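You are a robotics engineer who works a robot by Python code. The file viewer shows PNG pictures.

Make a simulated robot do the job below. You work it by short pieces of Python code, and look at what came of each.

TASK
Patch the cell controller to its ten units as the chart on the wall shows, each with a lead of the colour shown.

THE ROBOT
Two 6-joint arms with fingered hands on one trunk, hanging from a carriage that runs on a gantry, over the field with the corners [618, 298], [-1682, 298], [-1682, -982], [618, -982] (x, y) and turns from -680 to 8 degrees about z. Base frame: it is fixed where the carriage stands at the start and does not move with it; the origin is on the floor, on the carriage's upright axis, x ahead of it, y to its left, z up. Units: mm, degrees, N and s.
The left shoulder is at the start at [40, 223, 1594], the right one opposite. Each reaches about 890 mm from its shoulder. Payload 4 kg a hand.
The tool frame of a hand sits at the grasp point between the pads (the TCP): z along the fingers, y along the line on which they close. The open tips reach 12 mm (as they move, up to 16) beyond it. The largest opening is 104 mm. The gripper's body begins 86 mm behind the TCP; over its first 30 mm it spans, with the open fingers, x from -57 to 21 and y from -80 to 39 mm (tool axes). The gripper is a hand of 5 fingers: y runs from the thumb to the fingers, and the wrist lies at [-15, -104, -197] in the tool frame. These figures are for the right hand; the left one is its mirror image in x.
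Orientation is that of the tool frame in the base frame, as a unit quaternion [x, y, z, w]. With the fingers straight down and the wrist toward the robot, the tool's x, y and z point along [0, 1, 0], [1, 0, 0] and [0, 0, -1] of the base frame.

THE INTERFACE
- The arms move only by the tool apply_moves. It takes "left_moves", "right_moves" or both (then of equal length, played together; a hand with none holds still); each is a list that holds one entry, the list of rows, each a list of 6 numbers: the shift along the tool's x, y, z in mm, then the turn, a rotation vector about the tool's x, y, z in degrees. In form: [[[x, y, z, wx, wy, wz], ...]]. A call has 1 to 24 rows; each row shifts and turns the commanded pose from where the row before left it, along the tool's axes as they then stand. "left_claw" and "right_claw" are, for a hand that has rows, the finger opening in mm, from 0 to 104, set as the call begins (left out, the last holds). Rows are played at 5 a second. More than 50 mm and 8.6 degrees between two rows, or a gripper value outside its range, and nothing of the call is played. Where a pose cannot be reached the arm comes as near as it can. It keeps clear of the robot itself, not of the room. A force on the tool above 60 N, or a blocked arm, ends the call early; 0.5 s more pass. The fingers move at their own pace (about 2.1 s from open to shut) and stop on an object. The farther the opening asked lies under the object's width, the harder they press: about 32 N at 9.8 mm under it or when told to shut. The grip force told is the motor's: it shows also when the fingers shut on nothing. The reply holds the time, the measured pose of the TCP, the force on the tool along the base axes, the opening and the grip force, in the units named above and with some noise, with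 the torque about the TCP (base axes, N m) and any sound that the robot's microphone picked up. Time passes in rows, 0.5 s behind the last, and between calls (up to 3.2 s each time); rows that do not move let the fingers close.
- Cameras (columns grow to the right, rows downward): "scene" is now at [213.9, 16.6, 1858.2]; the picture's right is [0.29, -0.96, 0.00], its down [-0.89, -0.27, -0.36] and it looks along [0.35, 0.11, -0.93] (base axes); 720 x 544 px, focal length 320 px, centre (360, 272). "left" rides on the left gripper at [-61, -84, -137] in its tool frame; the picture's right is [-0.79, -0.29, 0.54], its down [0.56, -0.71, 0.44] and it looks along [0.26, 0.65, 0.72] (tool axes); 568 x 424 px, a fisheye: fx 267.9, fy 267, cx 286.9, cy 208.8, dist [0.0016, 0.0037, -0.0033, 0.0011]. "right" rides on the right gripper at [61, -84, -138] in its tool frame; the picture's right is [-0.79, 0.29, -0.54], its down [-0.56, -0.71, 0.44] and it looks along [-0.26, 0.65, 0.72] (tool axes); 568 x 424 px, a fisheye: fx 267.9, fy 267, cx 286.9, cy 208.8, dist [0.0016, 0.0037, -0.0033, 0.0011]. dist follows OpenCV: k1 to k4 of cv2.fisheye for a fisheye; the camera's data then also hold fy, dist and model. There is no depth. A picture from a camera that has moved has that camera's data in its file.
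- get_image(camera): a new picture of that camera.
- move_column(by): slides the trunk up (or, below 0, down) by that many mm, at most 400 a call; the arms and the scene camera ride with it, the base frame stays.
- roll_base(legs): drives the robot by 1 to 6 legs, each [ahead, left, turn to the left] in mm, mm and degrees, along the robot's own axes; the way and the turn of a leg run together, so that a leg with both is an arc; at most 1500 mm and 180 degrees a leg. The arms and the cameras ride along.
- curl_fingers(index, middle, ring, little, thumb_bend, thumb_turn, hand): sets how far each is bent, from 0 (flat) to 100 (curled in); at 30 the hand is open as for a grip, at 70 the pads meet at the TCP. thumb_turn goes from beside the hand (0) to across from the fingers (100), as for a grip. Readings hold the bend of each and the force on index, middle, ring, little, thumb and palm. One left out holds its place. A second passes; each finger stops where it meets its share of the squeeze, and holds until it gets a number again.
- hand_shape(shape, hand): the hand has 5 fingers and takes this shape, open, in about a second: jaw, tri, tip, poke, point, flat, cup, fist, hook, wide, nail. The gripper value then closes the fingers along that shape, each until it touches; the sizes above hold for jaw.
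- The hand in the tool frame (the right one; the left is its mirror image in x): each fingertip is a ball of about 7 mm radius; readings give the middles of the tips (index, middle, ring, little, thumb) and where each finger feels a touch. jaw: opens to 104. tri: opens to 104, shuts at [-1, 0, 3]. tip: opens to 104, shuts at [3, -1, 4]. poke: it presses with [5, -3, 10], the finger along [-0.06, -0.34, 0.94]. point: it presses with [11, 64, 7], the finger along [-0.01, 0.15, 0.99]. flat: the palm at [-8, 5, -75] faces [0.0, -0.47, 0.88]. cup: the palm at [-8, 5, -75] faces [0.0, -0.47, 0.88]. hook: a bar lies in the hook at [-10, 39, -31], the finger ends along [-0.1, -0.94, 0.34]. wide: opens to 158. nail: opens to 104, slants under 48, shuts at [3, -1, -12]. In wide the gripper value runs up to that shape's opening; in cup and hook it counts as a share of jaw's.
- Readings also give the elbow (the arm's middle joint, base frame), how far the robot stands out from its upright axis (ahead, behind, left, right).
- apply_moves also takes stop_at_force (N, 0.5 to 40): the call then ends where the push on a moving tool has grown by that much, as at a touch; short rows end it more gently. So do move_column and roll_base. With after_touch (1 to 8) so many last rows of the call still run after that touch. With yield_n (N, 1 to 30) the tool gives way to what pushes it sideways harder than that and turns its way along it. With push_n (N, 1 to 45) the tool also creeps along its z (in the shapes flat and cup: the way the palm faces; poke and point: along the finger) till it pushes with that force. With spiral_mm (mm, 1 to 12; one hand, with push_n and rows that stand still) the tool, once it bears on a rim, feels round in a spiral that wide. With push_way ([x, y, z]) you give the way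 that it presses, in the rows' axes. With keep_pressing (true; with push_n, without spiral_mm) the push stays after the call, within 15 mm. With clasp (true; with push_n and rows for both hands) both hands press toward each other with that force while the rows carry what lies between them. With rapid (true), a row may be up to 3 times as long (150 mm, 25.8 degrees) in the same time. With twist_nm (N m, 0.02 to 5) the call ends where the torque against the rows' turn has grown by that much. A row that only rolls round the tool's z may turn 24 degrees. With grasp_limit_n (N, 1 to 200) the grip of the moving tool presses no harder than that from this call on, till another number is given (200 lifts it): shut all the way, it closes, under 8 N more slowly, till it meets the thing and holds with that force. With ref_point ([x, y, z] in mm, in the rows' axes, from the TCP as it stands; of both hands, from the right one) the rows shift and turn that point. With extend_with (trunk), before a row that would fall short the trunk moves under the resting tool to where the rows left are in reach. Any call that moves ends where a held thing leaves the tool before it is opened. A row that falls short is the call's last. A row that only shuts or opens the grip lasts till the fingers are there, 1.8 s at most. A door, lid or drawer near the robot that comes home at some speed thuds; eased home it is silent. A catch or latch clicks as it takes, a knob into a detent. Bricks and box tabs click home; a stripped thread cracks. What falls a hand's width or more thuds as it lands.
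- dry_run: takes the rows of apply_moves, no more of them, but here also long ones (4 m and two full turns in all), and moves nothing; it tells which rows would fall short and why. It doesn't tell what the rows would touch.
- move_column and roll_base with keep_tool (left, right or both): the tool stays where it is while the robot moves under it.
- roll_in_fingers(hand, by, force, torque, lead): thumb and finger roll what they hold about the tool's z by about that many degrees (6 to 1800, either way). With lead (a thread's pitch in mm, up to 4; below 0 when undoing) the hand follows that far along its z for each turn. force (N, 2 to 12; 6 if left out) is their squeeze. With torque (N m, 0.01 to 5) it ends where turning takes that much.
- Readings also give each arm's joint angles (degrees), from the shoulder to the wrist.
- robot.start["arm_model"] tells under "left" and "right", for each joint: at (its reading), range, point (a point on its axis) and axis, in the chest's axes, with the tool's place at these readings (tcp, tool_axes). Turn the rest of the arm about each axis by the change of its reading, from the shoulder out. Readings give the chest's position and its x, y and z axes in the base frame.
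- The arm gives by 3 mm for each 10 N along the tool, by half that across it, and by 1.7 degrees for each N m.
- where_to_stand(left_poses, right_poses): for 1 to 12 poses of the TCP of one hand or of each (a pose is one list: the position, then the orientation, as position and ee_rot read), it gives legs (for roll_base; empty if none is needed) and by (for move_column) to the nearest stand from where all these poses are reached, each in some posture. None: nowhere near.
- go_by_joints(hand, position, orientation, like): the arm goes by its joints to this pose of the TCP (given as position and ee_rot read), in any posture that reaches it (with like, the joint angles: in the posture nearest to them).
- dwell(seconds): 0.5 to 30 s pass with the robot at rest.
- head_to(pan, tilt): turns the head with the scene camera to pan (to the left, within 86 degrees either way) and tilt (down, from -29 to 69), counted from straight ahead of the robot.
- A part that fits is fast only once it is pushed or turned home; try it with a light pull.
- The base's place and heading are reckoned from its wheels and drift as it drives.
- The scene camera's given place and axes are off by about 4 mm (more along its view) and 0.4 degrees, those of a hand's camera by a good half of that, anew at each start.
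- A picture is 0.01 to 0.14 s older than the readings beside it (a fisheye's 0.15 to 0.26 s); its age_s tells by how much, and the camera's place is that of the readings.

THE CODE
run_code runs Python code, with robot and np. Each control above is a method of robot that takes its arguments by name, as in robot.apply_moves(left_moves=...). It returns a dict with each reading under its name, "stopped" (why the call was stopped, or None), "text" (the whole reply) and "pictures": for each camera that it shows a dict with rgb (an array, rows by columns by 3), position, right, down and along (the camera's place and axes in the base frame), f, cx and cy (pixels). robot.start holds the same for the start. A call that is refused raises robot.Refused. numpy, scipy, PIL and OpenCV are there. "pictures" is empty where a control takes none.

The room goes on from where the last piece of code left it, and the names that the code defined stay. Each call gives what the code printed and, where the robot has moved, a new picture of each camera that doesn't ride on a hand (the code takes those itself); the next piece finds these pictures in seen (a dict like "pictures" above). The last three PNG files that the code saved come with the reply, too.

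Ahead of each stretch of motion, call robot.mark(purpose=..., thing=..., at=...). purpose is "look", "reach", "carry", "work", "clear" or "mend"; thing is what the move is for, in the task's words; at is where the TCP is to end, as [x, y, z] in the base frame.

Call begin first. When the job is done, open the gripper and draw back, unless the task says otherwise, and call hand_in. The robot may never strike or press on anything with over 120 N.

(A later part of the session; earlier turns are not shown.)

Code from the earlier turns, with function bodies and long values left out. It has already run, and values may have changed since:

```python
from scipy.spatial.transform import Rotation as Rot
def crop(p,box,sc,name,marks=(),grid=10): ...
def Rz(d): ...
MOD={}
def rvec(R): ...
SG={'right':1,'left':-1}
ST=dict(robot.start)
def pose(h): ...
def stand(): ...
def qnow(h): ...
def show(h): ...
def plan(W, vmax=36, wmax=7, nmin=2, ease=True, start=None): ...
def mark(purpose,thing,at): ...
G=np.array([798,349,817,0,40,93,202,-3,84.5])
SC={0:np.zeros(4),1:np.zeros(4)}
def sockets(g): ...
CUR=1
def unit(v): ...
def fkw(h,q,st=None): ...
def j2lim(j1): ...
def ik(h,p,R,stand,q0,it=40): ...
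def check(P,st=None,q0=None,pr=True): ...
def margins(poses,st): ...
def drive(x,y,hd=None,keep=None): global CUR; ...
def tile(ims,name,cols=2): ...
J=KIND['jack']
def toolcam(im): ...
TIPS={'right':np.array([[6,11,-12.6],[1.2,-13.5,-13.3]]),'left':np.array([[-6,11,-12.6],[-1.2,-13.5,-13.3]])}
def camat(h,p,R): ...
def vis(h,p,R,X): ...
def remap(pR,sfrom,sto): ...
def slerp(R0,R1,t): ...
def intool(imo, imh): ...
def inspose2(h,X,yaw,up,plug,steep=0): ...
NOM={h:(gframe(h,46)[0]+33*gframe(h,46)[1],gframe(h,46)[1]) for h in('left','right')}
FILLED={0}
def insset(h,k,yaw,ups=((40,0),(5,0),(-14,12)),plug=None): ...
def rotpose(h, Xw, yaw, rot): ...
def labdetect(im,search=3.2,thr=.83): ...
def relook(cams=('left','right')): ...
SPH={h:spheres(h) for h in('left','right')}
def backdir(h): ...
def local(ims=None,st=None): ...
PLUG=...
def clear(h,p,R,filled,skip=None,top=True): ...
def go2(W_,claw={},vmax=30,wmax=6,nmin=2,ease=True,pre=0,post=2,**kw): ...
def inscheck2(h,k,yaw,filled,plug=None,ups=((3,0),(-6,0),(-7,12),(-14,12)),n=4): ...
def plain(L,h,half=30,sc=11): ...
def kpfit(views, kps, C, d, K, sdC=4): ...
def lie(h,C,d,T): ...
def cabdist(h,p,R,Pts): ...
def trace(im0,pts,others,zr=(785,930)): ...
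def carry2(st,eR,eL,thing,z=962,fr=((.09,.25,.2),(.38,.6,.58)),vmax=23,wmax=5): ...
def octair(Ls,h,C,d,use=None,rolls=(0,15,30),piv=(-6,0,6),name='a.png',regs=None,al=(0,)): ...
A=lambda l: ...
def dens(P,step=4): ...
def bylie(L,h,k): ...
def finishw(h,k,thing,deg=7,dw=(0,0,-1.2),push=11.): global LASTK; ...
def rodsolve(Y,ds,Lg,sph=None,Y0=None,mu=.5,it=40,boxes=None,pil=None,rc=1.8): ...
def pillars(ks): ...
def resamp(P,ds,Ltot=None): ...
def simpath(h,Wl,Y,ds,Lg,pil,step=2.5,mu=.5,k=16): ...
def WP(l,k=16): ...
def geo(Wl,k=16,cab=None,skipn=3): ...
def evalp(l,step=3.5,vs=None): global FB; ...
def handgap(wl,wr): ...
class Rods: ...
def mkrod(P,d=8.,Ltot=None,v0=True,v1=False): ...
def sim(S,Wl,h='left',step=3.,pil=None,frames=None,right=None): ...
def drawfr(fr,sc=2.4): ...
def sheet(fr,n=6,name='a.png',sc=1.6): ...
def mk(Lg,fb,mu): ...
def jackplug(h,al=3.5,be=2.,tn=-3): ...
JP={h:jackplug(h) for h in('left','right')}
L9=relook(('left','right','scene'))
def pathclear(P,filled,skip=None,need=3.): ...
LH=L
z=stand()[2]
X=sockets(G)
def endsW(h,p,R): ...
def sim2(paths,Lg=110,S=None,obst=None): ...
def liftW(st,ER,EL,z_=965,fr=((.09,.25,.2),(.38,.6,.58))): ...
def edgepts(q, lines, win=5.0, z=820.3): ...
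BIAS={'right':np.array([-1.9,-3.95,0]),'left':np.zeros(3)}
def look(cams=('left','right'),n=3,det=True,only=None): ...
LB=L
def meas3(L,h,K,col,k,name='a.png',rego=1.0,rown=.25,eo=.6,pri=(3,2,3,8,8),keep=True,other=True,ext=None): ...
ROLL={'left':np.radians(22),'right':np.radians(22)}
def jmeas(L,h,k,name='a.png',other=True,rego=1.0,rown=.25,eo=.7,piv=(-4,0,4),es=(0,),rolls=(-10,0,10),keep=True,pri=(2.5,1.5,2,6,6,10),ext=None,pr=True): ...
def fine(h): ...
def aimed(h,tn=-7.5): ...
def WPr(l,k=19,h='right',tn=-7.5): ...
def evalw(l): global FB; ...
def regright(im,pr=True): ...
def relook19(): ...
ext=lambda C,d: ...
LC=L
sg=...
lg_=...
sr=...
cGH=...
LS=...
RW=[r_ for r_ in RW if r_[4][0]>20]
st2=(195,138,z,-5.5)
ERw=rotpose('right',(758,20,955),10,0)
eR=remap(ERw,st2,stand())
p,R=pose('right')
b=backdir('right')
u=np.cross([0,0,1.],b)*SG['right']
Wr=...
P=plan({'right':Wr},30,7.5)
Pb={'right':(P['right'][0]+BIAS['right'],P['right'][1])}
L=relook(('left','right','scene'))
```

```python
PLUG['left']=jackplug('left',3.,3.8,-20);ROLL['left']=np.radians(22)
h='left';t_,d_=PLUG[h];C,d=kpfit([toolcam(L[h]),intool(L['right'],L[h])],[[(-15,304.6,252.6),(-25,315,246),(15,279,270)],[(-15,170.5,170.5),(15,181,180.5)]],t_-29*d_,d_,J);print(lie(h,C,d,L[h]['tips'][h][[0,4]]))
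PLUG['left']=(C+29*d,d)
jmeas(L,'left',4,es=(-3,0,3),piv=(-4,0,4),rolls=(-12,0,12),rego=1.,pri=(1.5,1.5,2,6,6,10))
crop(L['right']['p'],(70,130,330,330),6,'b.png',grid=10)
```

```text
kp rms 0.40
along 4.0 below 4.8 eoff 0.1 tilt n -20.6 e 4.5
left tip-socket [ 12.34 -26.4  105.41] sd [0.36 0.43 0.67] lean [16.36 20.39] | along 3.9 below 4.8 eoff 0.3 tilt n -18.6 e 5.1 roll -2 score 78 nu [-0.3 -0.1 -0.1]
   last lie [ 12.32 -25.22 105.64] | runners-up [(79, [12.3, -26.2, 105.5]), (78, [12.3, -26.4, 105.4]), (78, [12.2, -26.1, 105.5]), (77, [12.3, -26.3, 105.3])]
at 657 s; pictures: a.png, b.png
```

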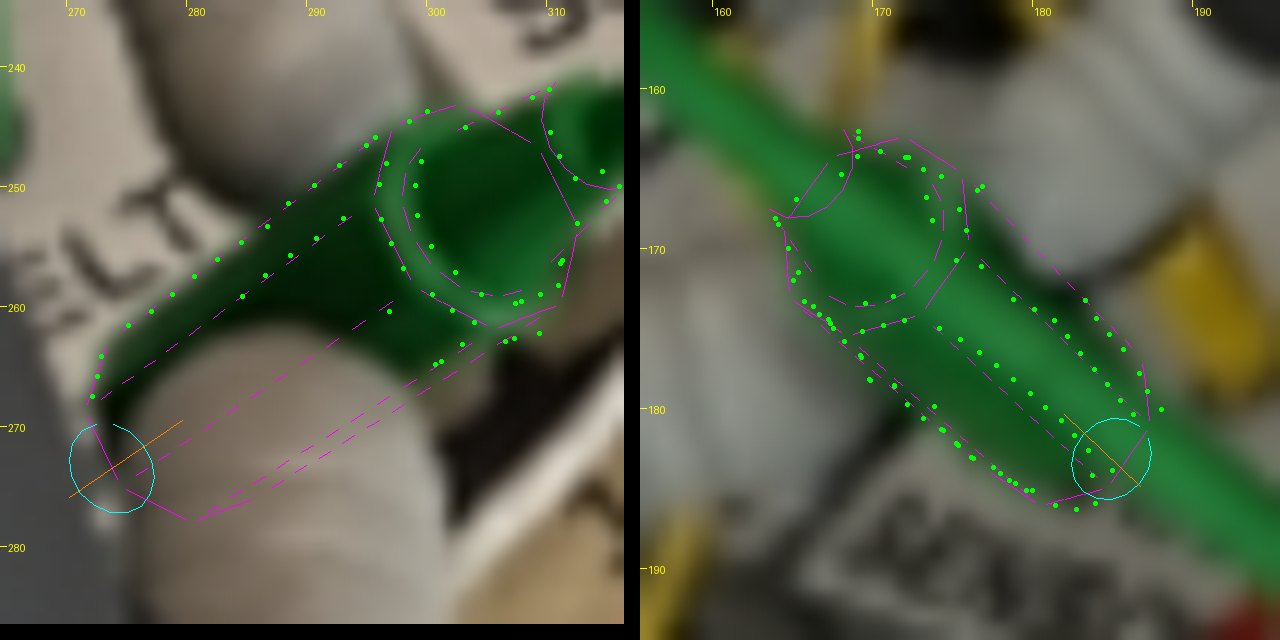

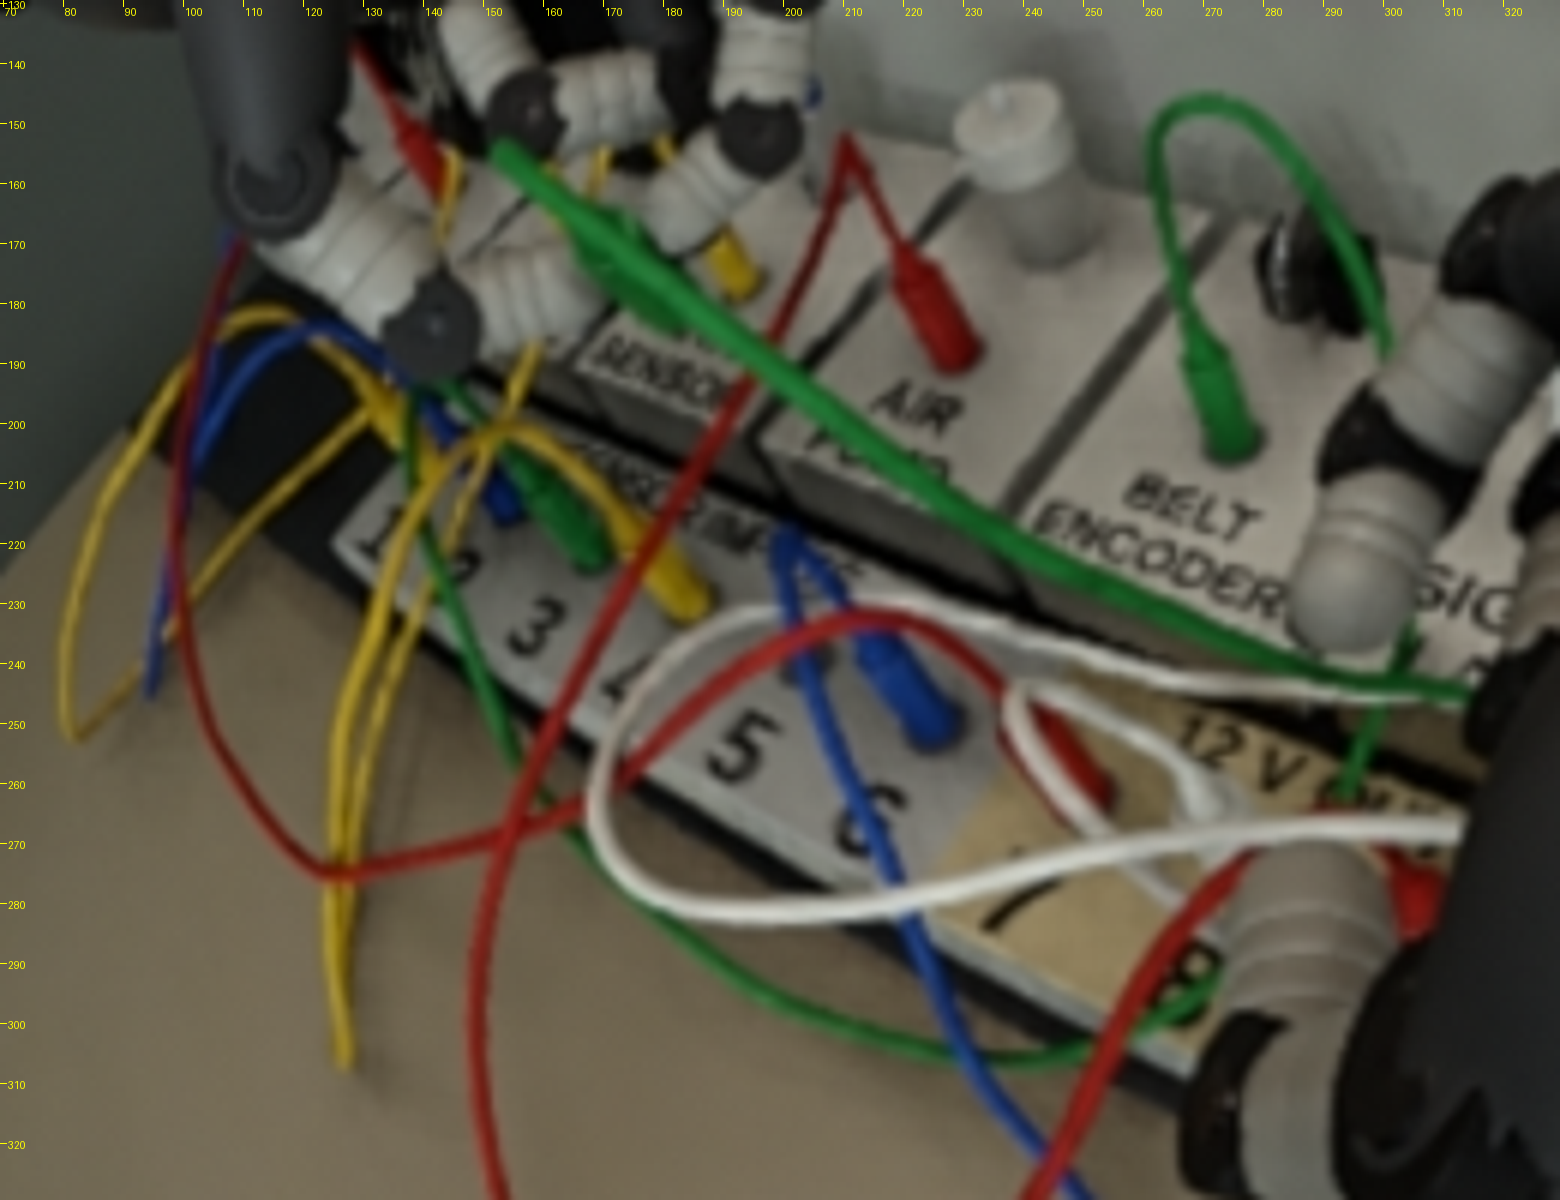

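```python
import inspect
L=relook()
from PIL import Image
Image.fromarray(np.hstack([L['left']['p']['rgb'],L['right']['p']['rgb']])).resize((1704,636),Image.LANCZOS).save('a.png')
show('left');show('right');print(stand(),ST.get('time'))
```

```text
[(0, 10, 0.28, [-0.08, -0.18, 0.24]), (0, 2, 0.52, [0.59, -0.01, 0.05])]
left p [797.0, 144.4, 943.8] F [0.3, -0.9, -0.1] w 6.4 gf 5.0 ff [4.4, 0.0, 0.0, 0.0, 4.3, 0.0] q [ 37.   -5.6  66.7  35.5 -81.5  -6.7]
right p [765.7, 12.7, 942.8] F [0.6, -0.1, -0.4] w 23.1 gf 0.0 ff [0.0, 0.0, 0.0, 0.0, 0.0, 0.0] q [ 19.8  -9.   90.3  29.4 -77.2  14. ]
(194.0, -4.9, 1355.4, np.float64(7.423503197033985)) None
at 657 s; pictures: a.png
```

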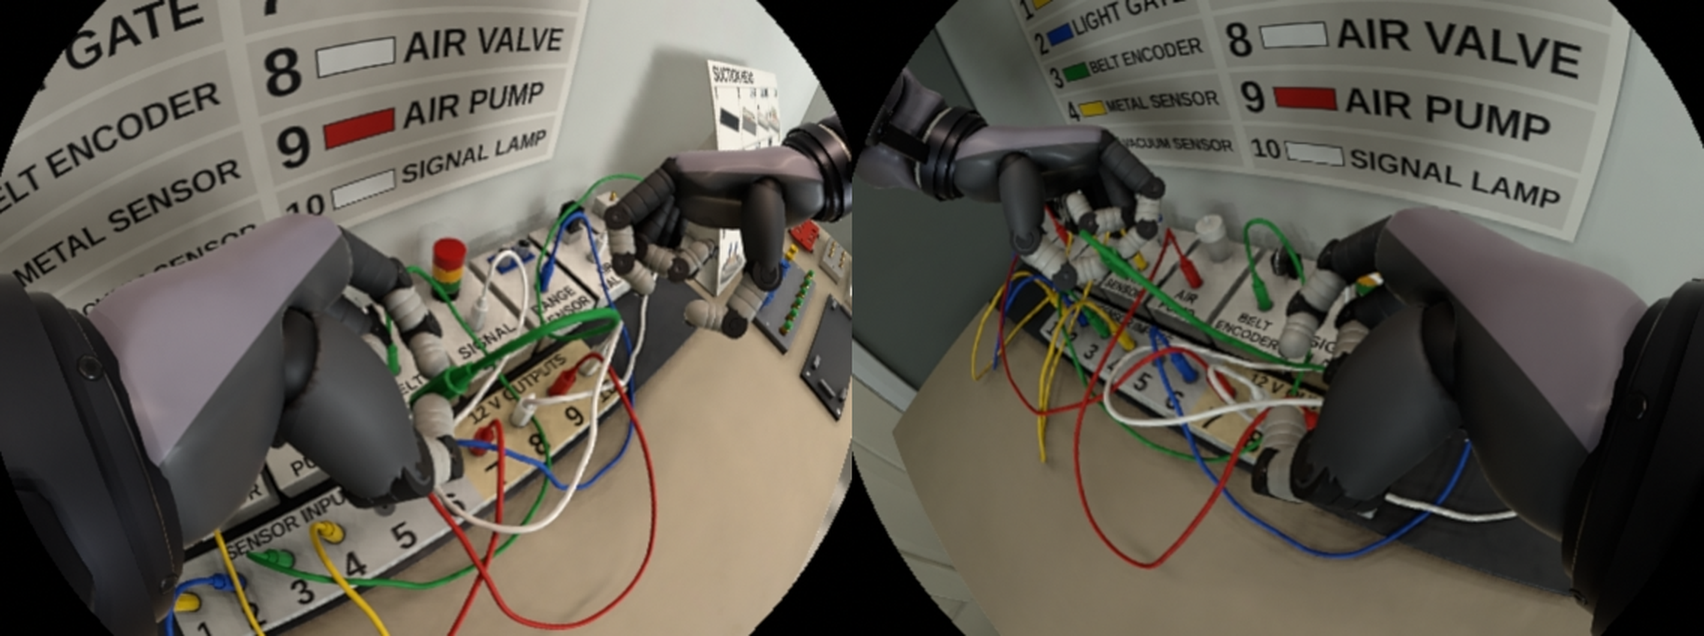

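```python
a=crop(L['left']['p'],(240,200,380,320),6,None)
b=crop(L['right']['p'],(100,110,240,230),6,None)
tile([a,b],'b.png')
print(jmeas(L,'left',4,name='a.png',keep=False))
print(L['left']['tips']['left'], PLUG['left'], ROLL['left'])
print(ST.keys())
```

```text
left tip-socket [ 12.23 -26.25 105.43] sd [0.36 0.43 0.68] lean [16.18 20.61] | along 3.9 below 4.7 eoff 0.3 tilt n -18.7 e 4.8 roll -1 score 77 nu [-0.4  0.1 -0. ]
   last lie [ 12.37 -26.44 105.41] | runners-up [(80, [12.3, -26.1, 105.4]), (77, [12.3, -26.2, 105.4]), (77, [12.3, -26.3, 105.3]), (77, [12.3, -26.3, 105.3])]
(array([ 12.23, -26.25, 105.43]), array([ 0.28,  0.36, -0.89]))
[[ -6.5   8.4 -11.8]
 [  9.8  -3.4 -58.5]
 [ 26.7  -4.2 -65.5]
 [ 42.7  -6.6 -69.9]
 [  1.  -12.  -13.4]] (array([23.02,  6.02,  6.98]), array([0.85, 0.24, 0.46])) -0.026650543979949468
dict_keys(['stopped', 'text', 'time_s', 'left_position', 'left_ee_rot', 'left_force', 'left_ft_torque', 'left_gripper_width', 'left_grip_force', 'left_shape', 'left_bend', 'left_finger forces', 'left_fingertips', 'left_joint angles', 'left_elbow', 'right_position', 'right_ee_rot', 'right_force', 'right_ft_torque', 'right_gripper_width', 'right_grip_force', 'right_shape', 'right_bend', 'right_finger forces', 'right_fingertips', 'right_joint angles', 'right_elbow', 'trunk travel left (down, up)', 'robot x, y, heading', 'stands out', 'chest position', 'chest axes', 'head pan, tilt', 'pictures', 'arm_model', 'right hand out of reach, approached as far as the arm can', 'left hand out of reach, approached as far as the arm can', "left joints allow a turn about the tool's z of", "right joints allow a turn about the tool's z of", 'right_touch', 'stopped in row 5 (right hand)', 'left_touch', 'stopped in row 4 (left hand)', 'stopped in row 6 (left hand)',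 'left_mean force', 'right_mean force', 'stopped in row 7 (left hand)', 'stopped in row 4 (right hand)', 'stopped in row 13 (right hand)', 'stopped in row 7 (right hand)', 'heard', 'stopped in row 3 (right hand)', 'stopped in row 11 (right hand)'])
at 657 s; pictures: b.png, a.png
```

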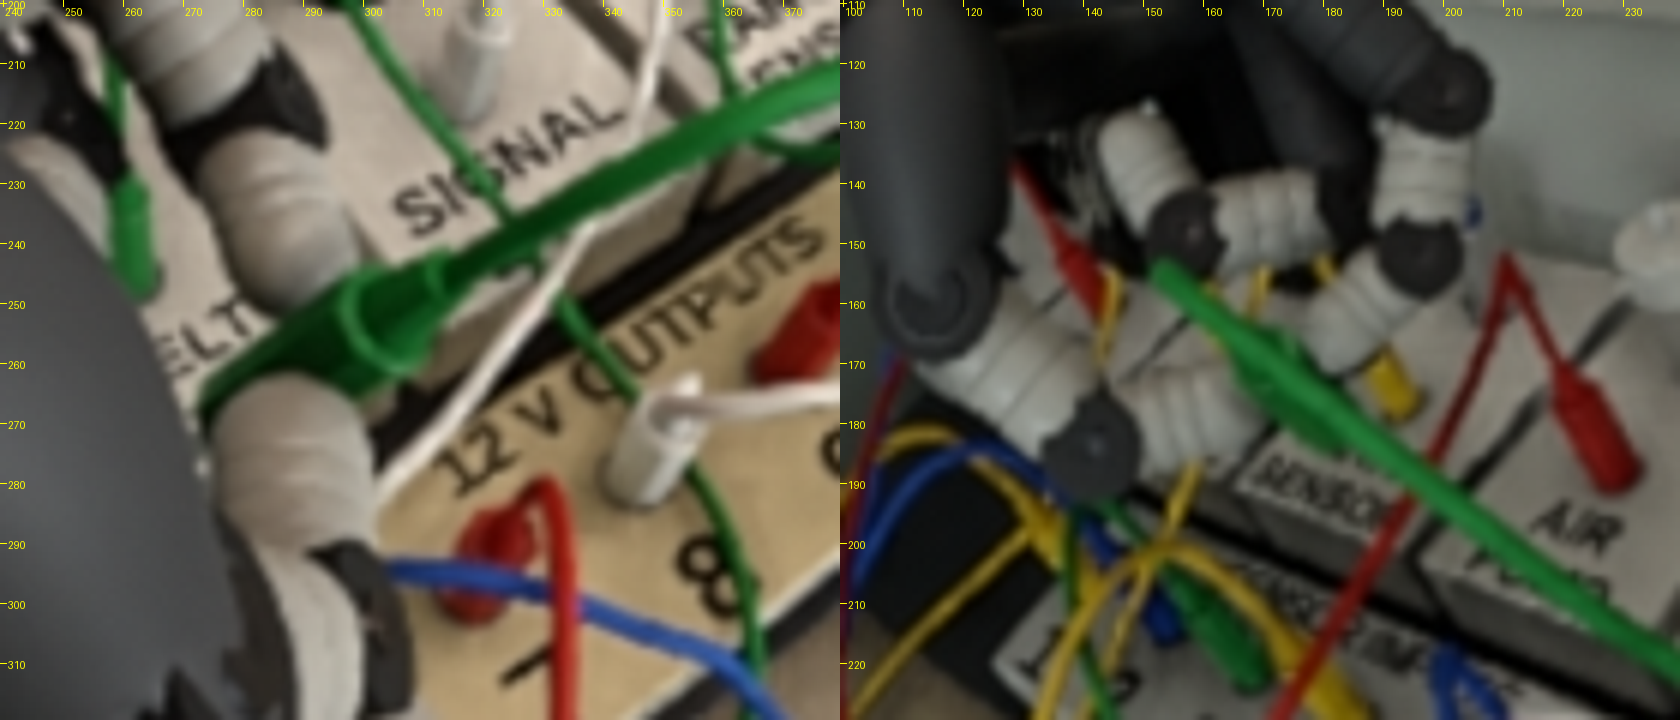

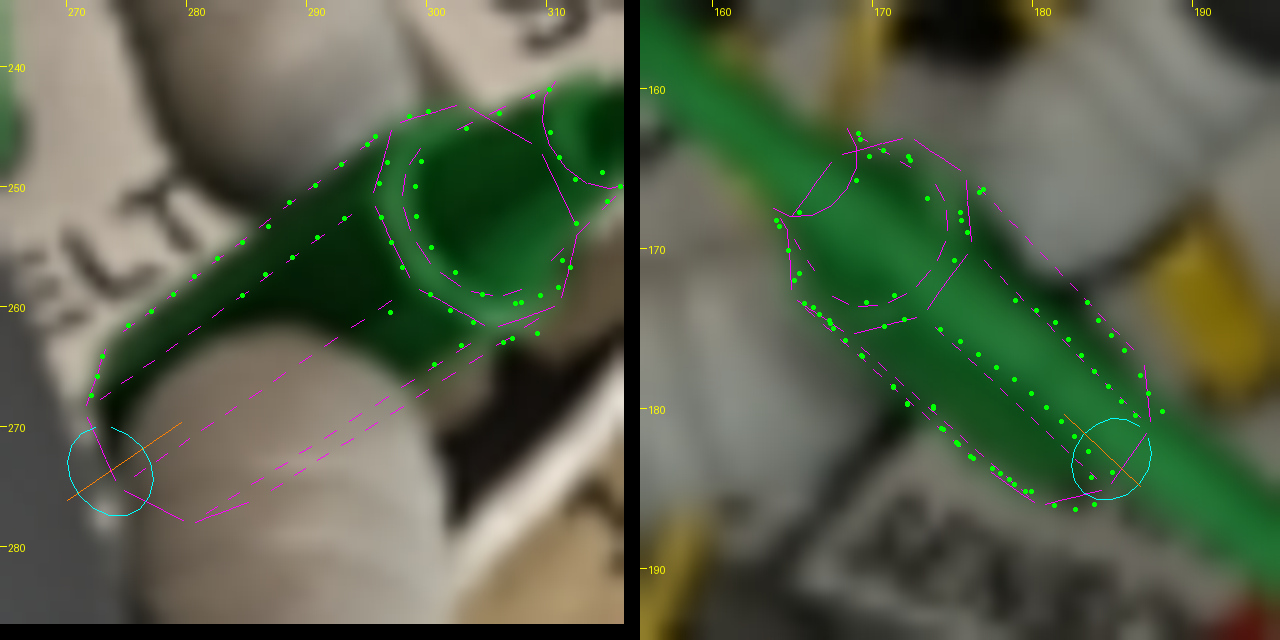

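```python
s0=stand();X5=sockets(G)[4];print(X5)
for s1 in [(195,138,1355.4,-5.5),(185,150,1355.4,-3.),(185,140,1355.4,-2.6),(180,160,1355.4,-4.)]:
    print(s1)
    for h in ('left','right'):
        q=remap(pose(h),s0,s1);print(' ',h,np.round(q[0]),clear(h,*q,FILLED)[:3])
    for yaw in (-34,-37,-40):
        print('  yaw',yaw,margins(insset('left',4,yaw,ups=((40,0),(5,-4),(-6,0),(-14,12),(-14,20)),plug=aimed('left',-4)),s1))
for yaw in (-31,-34,-37,-40,-43):
    print(yaw,inscheck2('left',4,yaw,FILLED,plug=aimed('left',-4)))
print(NOM['left'],TIPS['left'])
```

```text
[795.27 183.   820.28]
(195, 138, 1355.4, -5.5)
  left [816. 149. 944.] [('wall', (70.6, 'p3')), ('plug14', (88.7, 'l1')), ('plug5', (91.2, 't3'))]
  right [756.  27. 943.] [('plug9', (79.2, 'l1')), ('plug8', (90.0, 'i2')), ('plug7', (96.8, 'i2'))]
  yaw -34 [12.54 10.59  7.6  11.24  7.78]
  yaw -37 [11.35  9.33  5.63 10.28  8.58]
  yaw -40 [10.02  7.86  2.71  9.2   9.44]
(185, 150, 1355.4, -3.0)
  left [805. 188. 944.] [('wall', (84.4, 'p3')), ('plug3', (89.2, 't2')), ('plug14', (94.9, 'l1'))]
  right [750.  64. 943.] [('plug9', (79.7, 'l1')), ('plug8', (80.2, 'l1')), ('plug7', (90.6, 'i2'))]
  yaw -34 [9.21 6.69 0.26 7.7  6.23]
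  yaw -37 [ 7.6   4.66 -4.91  6.34  7.2 ]
  yaw -40 [ 5.56  1.29 -5.74  4.63  8.18]
(185, 140, 1355.4, -2.6)
  left [805. 182. 944.] [('wall', (85.1, 'p3')), ('plug3', (90.0, 't2')), ('plug14', (93.8, 'l1'))]
  right [751.  58. 943.] [('plug9', (78.5, 'l1')), ('plug8', (81.5, 'l1')), ('plug7', (90.7, 'i2'))]
  yaw -34 [ 9.04  6.51 -1.08  7.62  6.9 ]
  yaw -37 [ 7.39  4.39 -4.41  6.23  7.86]
  yaw -40 [ 5.26  0.47 -5.94  4.48  8.4 ]
(180, 160, 1355.4, -4.0)
  left [801. 187. 944.] [('wall', (87.7, 'p3')), ('plug3', (89.7, 't2')), ('plug14', (95.5, 'l1'))]
  right [744.  64. 943.] [('plug9', (81.4, 'l1')), ('plug8', (82.1, 'l1')), ('plug7', (91.7, 'i2'))]
  yaw -34 [ 8.9   6.27 -1.34  7.28  6.53]
  yaw -37 [ 7.24  4.09 -5.43  5.85  7.52]
  yaw -40 [ 5.08 -0.7  -5.94  4.02  7.98]
-31 [('plug3', (1.7, 'r2')), ('units', (5.0, 'l1')), ('ctrl', (5.9, 'l2')), ('plug2', (14.9, 'l3'))]
-34 [('plug3', (3.7, 'r2')), ('units', (3.9, 'l1')), ('ctrl', (6.7, 'l2')), ('plug5', (16.0, 'i3'))]
-37 [('units', (3.3, 'l1')), ('plug3', (5.6, 'r2')), ('ctrl', (7.3, 'l2')), ('plug5', (15.0, 'i3'))]
-40 [('units', (2.9, 'l1')), ('plug3', (7.6, 'r2')), ('ctrl', (7.9, 'l2')), ('plug14', (12.9, 'r1'))]
-43 [('units', (2.8, 'l1')), ('ctrl', (8.6, 'l2')), ('plug3', (8.7, 't2')), ('plug14', (10.0, 'r1'))]
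(array([19.02,  2.5 , 10.78]), array([0.69, 0.11, 0.72])) [[ -6.   11.  -12.6]
 [ -1.2 -13.5 -13.3]]
at 657 s; pictures: none, as the robot has not moved
```

```python
s0=stand()
def seqposes(yaw,r0=0):
    out=[]
    for up,rot in ((45,r0),(33,r0),(26,4),(19,12),(19,18)):
        b=Rz(yaw)@np.array([0,1.,0])
        out.append(('left',*rotpose('left',X5+b*4.7+[0,0,up],yaw,rot)))
    return out
for yaw in (-34,-37,-40,-43):
    for i,(h,p,R) in enumerate(seqposes(yaw)):
        print(yaw,i,np.round(p),clear(h,p,R,FILLED)[:3])
for s1 in [(195,138,1355.4,-5.5),(195,160,1355.4,-5.5),(195,175,1355.4,-8),(200,160,1355.4,-5.5),(205,150,1355.4,-3.),(205,170,1355.4,-6.),(200,185,1355.4,-8.)]:
    ql=remap(pose('left'),s0,s1);q=remap(pose('right'),s0,s1)
    print(s1,np.round(ql[0]),np.round(q[0]),margins(seqposes(-38),s1),[vis('right',*q,X5+[0,0,z]) for z in (0,40)],np.round(camat('right',*q)['position']))
    print('   gap',handgap(seqposes(-38)[1][1:],q),'cable',cabdist('right',*q,dens(cGH)))
```

```text
-34 0 [793. 180. 853.] [('plug3', (10.3, 'r2')), ('plug2', (22.4, 'l3')), ('units', (25.1, 'l1'))]
-34 1 [793. 180. 841.] [('plug3', (7.1, 'r2')), ('units', (13.1, 'l1')), ('ctrl', (16.8, 'l2'))]
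-34 2 [794. 181. 834.] [('plug3', (7.1, 'r2')), ('units', (10.4, 'l1')), ('ctrl', (14.0, 'l2'))]
-34 3 [795. 183. 826.] [('plug3', (6.1, 'm3')), ('ctrl', (9.2, 't2')), ('units', (11.9, 'l1'))]
-34 4 [796. 184. 826.] [('plug3', (6.2, 'r2')), ('ctrl', (9.1, 't2')), ('units', (18.3, 'l1'))]
-37 0 [793. 180. 853.] [('plug3', (12.1, 'r2')), ('units', (25.1, 'l1')), ('plug2', (25.8, 'l2'))]
-37 1 [793. 180. 841.] [('plug3', (8.3, 't2')), ('units', (13.1, 'l1')), ('ctrl', (17.2, 'l2'))]
-37 2 [794. 181. 834.] [('plug3', (6.2, 't2')), ('units', (10.4, 'l1')), ('ctrl', (14.4, 'l2'))]
-37 3 [795. 182. 826.] [('plug3', (6.4, 't2')), ('ctrl', (9.2, 't2')), ('units', (11.9, 'l1'))]
-37 4 [796. 184. 826.] [('plug3', (7.9, 't2')), ('ctrl', (9.1, 't2')), ('units', (18.3, 'l1'))]
-40 0 [793. 180. 853.] [('plug3', (13.1, 't2')), ('plug14', (24.6, 'l1')), ('plug5', (25.0, 'i3'))]
-40 1 [793. 180. 841.] [('plug3', (6.6, 't2')), ('units', (13.1, 'l1')), ('ctrl', (17.7, 'l2'))]
-40 2 [794. 181. 834.] [('plug3', (4.4, 't2')), ('units', (10.4, 'l1')), ('ctrl', (14.9, 'l2'))]
-40 3 [795. 182. 826.] [('plug3', (4.5, 't2')), ('ctrl', (9.2, 't2')), ('units', (11.9, 'l1'))]
-40 4 [796. 183. 826.] [('plug3', (6.1, 't2')), ('ctrl', (9.1, 't2')), ('units', (18.3, 'l1'))]
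-43 0 [793. 180. 853.] [('plug3', (11.7, 't2')), ('plug14', (20.6, 'l1')), ('plug5', (24.0, 'i3'))]
-43 1 [793. 180. 841.] [('plug3', (4.9, 't2')), ('units', (13.1, 'l1')), ('plug14', (16.2, 'r1'))]
-43 2 [794. 181. 834.] [('plug3', (2.6, 't2')), ('units', (10.4, 'l1')), ('plug14', (15.2, 'r1'))]
-43 3 [795. 182. 826.] [('plug3', (2.5, 't2')), ('ctrl', (9.2, 't2')), ('units', (11.9, 'l1'))]
-43 4 [796. 183. 826.] [('plug3', (4.2, 't2')), ('ctrl', (9.1, 't2')), ('units', (18.3, 'l1'))]
(195, 138, 1355.4, -5.5) [816. 149. 944.] [756.  27. 943.] [ 9.59  8.09  9.08 11.24  9.88] [(64.08137948394881, array([197.89, 258.3 ]), np.float64(358.14759152441775)), (79.5446824517751, array([183.46, 242.33]), np.float64(328.60660131016084))] [ 690.  -24. 1094.]
   gap 161 cable (24.0, 'i2', [796.0, 52.0, 942.0], [0.3, 0.8, -0.5])
(195, 160, 1355.4, -5.5) [816. 171. 944.] [756.  49. 943.] [ 9.35  7.83  8.77 10.59  7.69] [(50.22653006337677, array([211.54, 261.77]), np.float64(345.92261895278995)), (65.0797746565351, array([197.73, 245.68]), np.float64(315.238099558145))] [ 690.   -2. 1094.]
   gap 144 cable (7.0, 'i2', [794.0, 59.0, 950.0], [0.5, 0.8, -0.4])
(195, 175, 1355.4, -8) [816. 159. 944.] [751.  40. 943.] [10.79  9.47 10.21 10.69  7.96] [(57.570179699223175, array([204.26, 260.59]), np.float64(351.7109001423062)), (72.80402273372889, array([190.06, 244.6 ]), np.float64(321.5791634866679))] [ 682.   -9. 1094.]
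   gap 154 cable (17.0, 'i2', [794.0, 56.0, 946.0], [0.5, 0.8, -0.4])
(200, 160, 1355.4, -5.5) [821. 171. 944.] [761.  49. 943.] [10.18  8.79  9.62 10.02  7.22] [(51.53731469253554, array([210.  , 265.15]), np.float64(344.45873886176855)), (66.6421370742135, array([195.92, 249.32]), np.float64(313.6310314495584))] [ 695.   -2. 1094.]
   gap 142 cable (6.0, 'i2', [794.0, 59.0, 950.0], [0.1, 0.9, -0.5])
(205, 150, 1355.4, -3.0) [825. 188. 944.] [770.  64. 943.] [9.41 7.92 8.85 8.94 6.03] [(42.08911626926698, array([219.1, 270.7]), np.float64(335.11217480491075)), (56.819836206719025, array([205.38, 255.08]), np.float64(303.3360690922708))] [ 706.    9. 1094.]
   gap 127 cable (-6.0, 'i3', [793.0, 62.0, 955.0], [0.7, -0.1, -0.7])
(205, 170, 1355.4, -6.0) [826. 175. 944.] [765.  54. 943.] [11.11  9.83 10.54  8.85  6.1 ] [(49.6736252983826, array([211.58, 269.5 ]), np.float64(340.4324215325221)), (64.87192101864021, array([197.39, 253.93]), np.float64(309.2035490423268))] [ 698.    3. 1094.]
   gap 137 cable (1.0, 'i2', [794.0, 60.0, 952.0], [-0.2, 0.9, -0.5])
(200, 185, 1355.4, -8.0) [821. 169. 944.] [756.  50. 943.] [11.34 10.08 10.74  9.25  6.51] [(52.232132634644444, array([209.3 , 265.31]), np.float64(344.8091671503258)), (67.38819625361614, array([195.16, 249.5 ]), np.float64(314.01586402724166))] [ 687.    1. 1094.]
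   gap 145 cable (8.0, 'i2', [794.0, 59.0, 950.0], [0.5, 0.8, -0.4])
at 657 s; pictures: none, as the robot has not moved
```

```python
s1=(195,160,1355.4,-6.)
qr=remap(pose('right'),s0,s1)
Lp=[seqposes(-37)[i][1:] for i in (1,4)]+[remap(pose('left'),s0,s1)]
cG5=dens([(795,183,860),(785,165,900),(780,120,925),(795,55,920),(835,0,890)])
rng=np.random.default_rng(1)
Pr,Rr_,Nr=SPH['right']
def evalr(p,R):
    Pw=Pr@R.T+p
    zc=np.interp(Pw[:,0],[600,650,750,900],[800,830,925,925])
    c1=(Pw[:,2]-Rr_-zc).min()
    if c1<0: return None
    v=[vis('right',p,R,X5+[0,0,z]) for z in (0,45)]
    if min(v[0][0],v[1][0])<18: return None
    g=min(handgap(l,(p,R)) for l in Lp)
    if g<35: return None
    cg=cabdist('right',p,R,cG5)[0]
    if cg<10: return None
    return v[0][2],g,cg,c1,v
res=[]
for it in range(14000):
    dp=rng.normal(0,1,3)*[50,50,30]+[-40,40,-15];rv=rng.normal(0,1,3)*np.radians(20)
    p=qr[0]+dp;R=Rot.from_rotvec(rv).as_matrix()@qr[1]
    e=evalr(p,R)
    if e and e[0]<275: res.append((e[0]+.6*np.degrees(np.linalg.norm(rv)),p,R,rv,e))
res.sort(key=lambda t:t[0]);print(len(res))
good=[]
for r_ in res[:60]:
    m=margins([('right',r_[1],r_[2])],s1)[0]
    if m>4:
        cp=camat('right',r_[1],r_[2])['position'];good.append(r_)
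        print(len(good)-1,np.round(r_[1]),np.round(np.degrees(r_[3])),'dist %.0f gap %d cg %d c1 %.0f'%r_[4][:4],'m %.1f'%m,'cam',np.round(cp),'los',np.round(unit(X5+[0,0,20]-cp),2),np.round(r_[4][4][0][1]))
        if len(good)>14: break
```

```text
42
at 657 s; pictures: none, as the robot has not moved
```

```python
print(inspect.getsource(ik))
for r_ in res[:10]:
    print(np.round(r_[1]),np.round(np.degrees(r_[3])),'dist %.0f gap %d cg %d c1 %.0f'%r_[4][:4],margins([('right',r_[1],r_[2])],s1),np.round(camat('right',r_[1],r_[2])['position']))
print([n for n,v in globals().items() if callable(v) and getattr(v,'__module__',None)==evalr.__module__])
```

```text
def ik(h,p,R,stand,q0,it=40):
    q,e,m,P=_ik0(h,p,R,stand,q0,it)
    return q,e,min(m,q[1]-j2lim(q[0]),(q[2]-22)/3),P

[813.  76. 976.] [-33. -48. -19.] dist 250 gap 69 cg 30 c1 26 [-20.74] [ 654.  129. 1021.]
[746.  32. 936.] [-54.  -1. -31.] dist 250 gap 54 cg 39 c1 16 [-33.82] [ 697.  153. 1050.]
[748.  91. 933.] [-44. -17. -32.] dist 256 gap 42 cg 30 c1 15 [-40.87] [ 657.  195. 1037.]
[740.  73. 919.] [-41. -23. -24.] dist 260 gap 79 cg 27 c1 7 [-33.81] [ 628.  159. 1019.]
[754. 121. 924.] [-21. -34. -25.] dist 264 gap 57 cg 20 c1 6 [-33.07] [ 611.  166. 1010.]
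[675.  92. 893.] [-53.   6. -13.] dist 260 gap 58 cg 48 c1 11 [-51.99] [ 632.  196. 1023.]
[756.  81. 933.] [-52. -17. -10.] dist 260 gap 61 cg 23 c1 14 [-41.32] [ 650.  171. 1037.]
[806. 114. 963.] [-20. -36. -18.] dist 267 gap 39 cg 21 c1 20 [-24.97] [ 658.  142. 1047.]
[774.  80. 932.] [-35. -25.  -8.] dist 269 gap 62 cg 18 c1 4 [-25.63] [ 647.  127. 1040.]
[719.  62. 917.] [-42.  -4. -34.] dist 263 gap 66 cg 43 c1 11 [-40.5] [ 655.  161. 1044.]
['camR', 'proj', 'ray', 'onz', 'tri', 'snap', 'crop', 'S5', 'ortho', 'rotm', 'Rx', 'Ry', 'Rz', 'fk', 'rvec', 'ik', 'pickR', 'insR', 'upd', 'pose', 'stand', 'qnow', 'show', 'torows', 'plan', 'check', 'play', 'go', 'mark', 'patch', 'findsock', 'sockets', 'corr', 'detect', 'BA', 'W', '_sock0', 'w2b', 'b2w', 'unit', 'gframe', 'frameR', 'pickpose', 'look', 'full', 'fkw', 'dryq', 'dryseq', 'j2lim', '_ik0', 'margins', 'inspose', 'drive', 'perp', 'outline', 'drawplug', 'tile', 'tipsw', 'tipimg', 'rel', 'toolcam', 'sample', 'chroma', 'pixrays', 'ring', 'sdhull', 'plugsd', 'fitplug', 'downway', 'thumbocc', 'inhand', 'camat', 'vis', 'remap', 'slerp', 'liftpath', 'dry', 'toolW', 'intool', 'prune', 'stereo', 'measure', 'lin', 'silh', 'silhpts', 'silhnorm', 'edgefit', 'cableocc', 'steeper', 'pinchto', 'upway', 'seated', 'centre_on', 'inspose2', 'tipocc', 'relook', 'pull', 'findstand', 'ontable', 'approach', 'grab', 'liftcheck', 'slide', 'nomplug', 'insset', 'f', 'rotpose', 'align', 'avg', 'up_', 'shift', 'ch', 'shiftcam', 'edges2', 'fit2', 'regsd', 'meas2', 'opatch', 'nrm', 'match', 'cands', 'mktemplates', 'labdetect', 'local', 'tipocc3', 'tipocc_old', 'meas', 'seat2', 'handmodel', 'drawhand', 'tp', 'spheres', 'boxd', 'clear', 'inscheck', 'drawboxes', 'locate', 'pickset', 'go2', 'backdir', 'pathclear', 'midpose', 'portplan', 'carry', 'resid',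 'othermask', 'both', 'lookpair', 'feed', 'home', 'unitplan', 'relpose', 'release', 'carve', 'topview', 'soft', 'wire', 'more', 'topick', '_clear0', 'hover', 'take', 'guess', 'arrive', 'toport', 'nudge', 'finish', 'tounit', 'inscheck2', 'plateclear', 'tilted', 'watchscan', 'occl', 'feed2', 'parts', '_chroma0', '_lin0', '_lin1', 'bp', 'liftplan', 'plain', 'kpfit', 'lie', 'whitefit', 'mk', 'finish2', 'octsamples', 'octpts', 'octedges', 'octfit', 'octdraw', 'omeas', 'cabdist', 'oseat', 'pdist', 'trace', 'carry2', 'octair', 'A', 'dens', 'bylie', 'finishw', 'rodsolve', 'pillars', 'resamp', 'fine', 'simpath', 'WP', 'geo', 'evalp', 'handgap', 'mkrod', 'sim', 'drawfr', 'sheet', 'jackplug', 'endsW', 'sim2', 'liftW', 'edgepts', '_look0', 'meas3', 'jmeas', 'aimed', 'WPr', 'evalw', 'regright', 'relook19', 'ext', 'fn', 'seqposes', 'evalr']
at 657 s; pictures: none, as the robot has not moved
```

```python
def costq(q,st):
    rg=MOD['right']['rg'];m=min(np.minimum(q-rg[:,0],rg[:,1]-q).min(),q[1]-j2lim(q[0]),(q[2]-22)/3)
    p,R=fkw('right',q,st);Pw=Pr@R.T+p
    c1=(Pw[:,2]-Rr_-np.interp(Pw[:,0],[600,650,750,900],[800,830,920,920])).min()
    v=[vis('right',p,R,X5+[0,0,z]) for z in (0,45)];vm=min(v[0][0],v[1][0])
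    g=min(handgap(l,(p,R)) for l in Lp[:2]);cg=cabdist('right',p,R,cG5)[0]
    pen=lambda a,b:max(0,b-a)
    return v[0][2]+8*pen(m,4)+3*pen(c1,0)+2*pen(vm,15)+2*pen(g,35)+2*pen(cg,8)+.25*np.abs(q-qnow('right')).sum(),(p,R,m,c1,vm,g,cg,v[0][2],v[0][1])
for st in [(195,160,1355.4,-6.),(195,138,1355.4,-5.5),(200,185,1355.4,-8.)]:
  for trial in range(2):
    q=qnow('right').copy();c,info=costq(q,st)
    for it in range(900):
        q2=q+rng.normal(0,1,6)*rng.choice([.7,2,5])*[1,1,1,2,2,2];c2,i2=costq(q2,st)
        if c2<c: q,c,info=q2,c2,i2
    cp=camat('right',*info[:2])['position']
    print(st,np.round(q),np.round(info[0]),'m %.1f c1 %.0f vm %.0f g %d cg %d dist %.0f'%info[2:8],np.round(info[8]),'cam',np.round(cp),np.round(unit(X5+[0,0,20]-cp),2),'turn %.0f'%np.degrees(np.linalg.norm(rvec(remap(pose('right'),s0,st)[1].T@info[1]))))
```

```text
(195, 160, 1355.4, -6.0) [ 24.  -9.  78.  33. -62.   4.] [809.  49. 925.] m 4.6 c1 1 vm 81 g 128 cg 9 dist 312 [178. 307.] cam [ 717.    0. 1063.] [ 0.26  0.61 -0.75] turn 10
(195, 160, 1355.4, -6.0) [ 30. -11.  63.  45. -45.  -6.] [866.  93. 933.] m 4.1 c1 0 vm 27 g 87 cg 27 dist 274 [198. 397.] cam [ 750.   33. 1046.] [ 0.17  0.58 -0.8 ] turn 21
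(195, 138, 1355.4, -5.5) [ 32. -11.  64.  34. -43. -16.] [884.  43. 933.] m 4.1 c1 1 vm 50 g 131 cg 36 dist 282 [ 92. 357.] cam [ 754.   15. 1044.] [ 0.15  0.63 -0.76] turn 30
(195, 138, 1355.4, -5.5) [ 24.  -9.  77.  37. -52.  -7.] [833.  33. 933.] m 4.0 c1 4 vm 93 g 144 cg 17 dist 310 [140. 331.] cam [ 714.  -10. 1051.] [ 0.27  0.65 -0.71] turn 22
(200, 185, 1355.4, -8.0) [ 25. -10.  74.  26. -41. -11.] [869.   5. 934.] m 4.2 c1 1 vm 23 g 161 cg 27 dist 286 [ 52. 339.] cam [ 731.    8. 1039.] [ 0.23  0.64 -0.73] turn 35
(200, 185, 1355.4, -8.0) [ 25.  -9.  73.  38. -47.   1.] [849.  49. 928.] m 4.8 c1 -0 vm 52 g 123 cg 10 dist 293 [160. 372.] cam [ 731.    9. 1048.] [ 0.23  0.62 -0.75] turn 20
at 657 s; pictures: none, as the robot has not moved
```

```python
s0=stand();s1=(195,152,s0[2],-6.)
ql=remap(pose('left'),s0,s1);print(ql[0],margins(seqposes(-37),s1))
mark('carry','green lead to port 5',ql[0])
r=drive(195,152,-6.);print(r['stopped'],r.get('heard'))
L=look(det=False)
for im in L.values(): labdetect(im,7)
local()
for im in L.values(): labdetect(im,3.2)
local()
print([(list(im.get('lab',{})),round(float(im.get('rms',0)),2),np.round(im.get('e',np.zeros(6))[:3],2).tolist()) for im in L.values()],SC[CUR],SC[CUR-1])
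show('left');show('right')
Image.fromarray(np.hstack([L['left']['p']['rgb'],L['right']['p']['rgb']])).resize((1704,636),Image.LANCZOS).save('b.png')
jmeas(L,'left',4,name='a.png',keep=False,other=False)
```

```text
[816.19 157.24 943.8 ] [10.27  8.89  9.72 11.3   8.53]
t 658.5 stopped None 
stand [ 194.    151.8  1354.6    -6.15]
None None
[([6, 7, 8, 23, 24, 26, 31, 32, 33, 15, 37, 38], 0.23, [-0.49, 0.09, 0.02]), ([8, 9, 22, 24, 25, 33], 0.36, [0.32, 0.43, -0.11])] [ 1.5  -1.98 -0.01 -0.09] [ 1.87  0.86 -0.04  0.04]
left p [817.5, 155.8, 944.8] F [0.6, -0.7, -0.3] w 6.4 gf 5.4 ff [4.5, 0.0, 0.0, 0.1, 4.2, 0.1] q [ 37.   -5.6  66.7  35.5 -81.5  -6.7]
right p [756.5, 32.0, 944.0] F [-0.2, -0.1, -0.1] w 23.1 gf 0.0 ff [0.1, 0.0, 0.0, 0.0, 0.0, 0.0] q [ 19.8  -9.   90.3  29.3 -77.2  14.1]
left tip-socket [ 33.8  -20.8  105.89] sd [0.47 0.75 1.1 ] lean [21.46 15.69] | along 3.7 below 4.8 eoff 0.5 tilt n -18.7 e 5.9 roll -2 score 29 nu [-0.  0. -0.]
   last lie [ 33.38 -20.45 105.63] | runners-up [(32, [33.9, -20.9, 106.1]), (32, [33.9, -21.0, 106.0]), (32, [34.9, -17.9, 105.8]), (31, [34.2, -18.4, 106.2])]
at 659 s; pictures: scene, b.png, a.png
```

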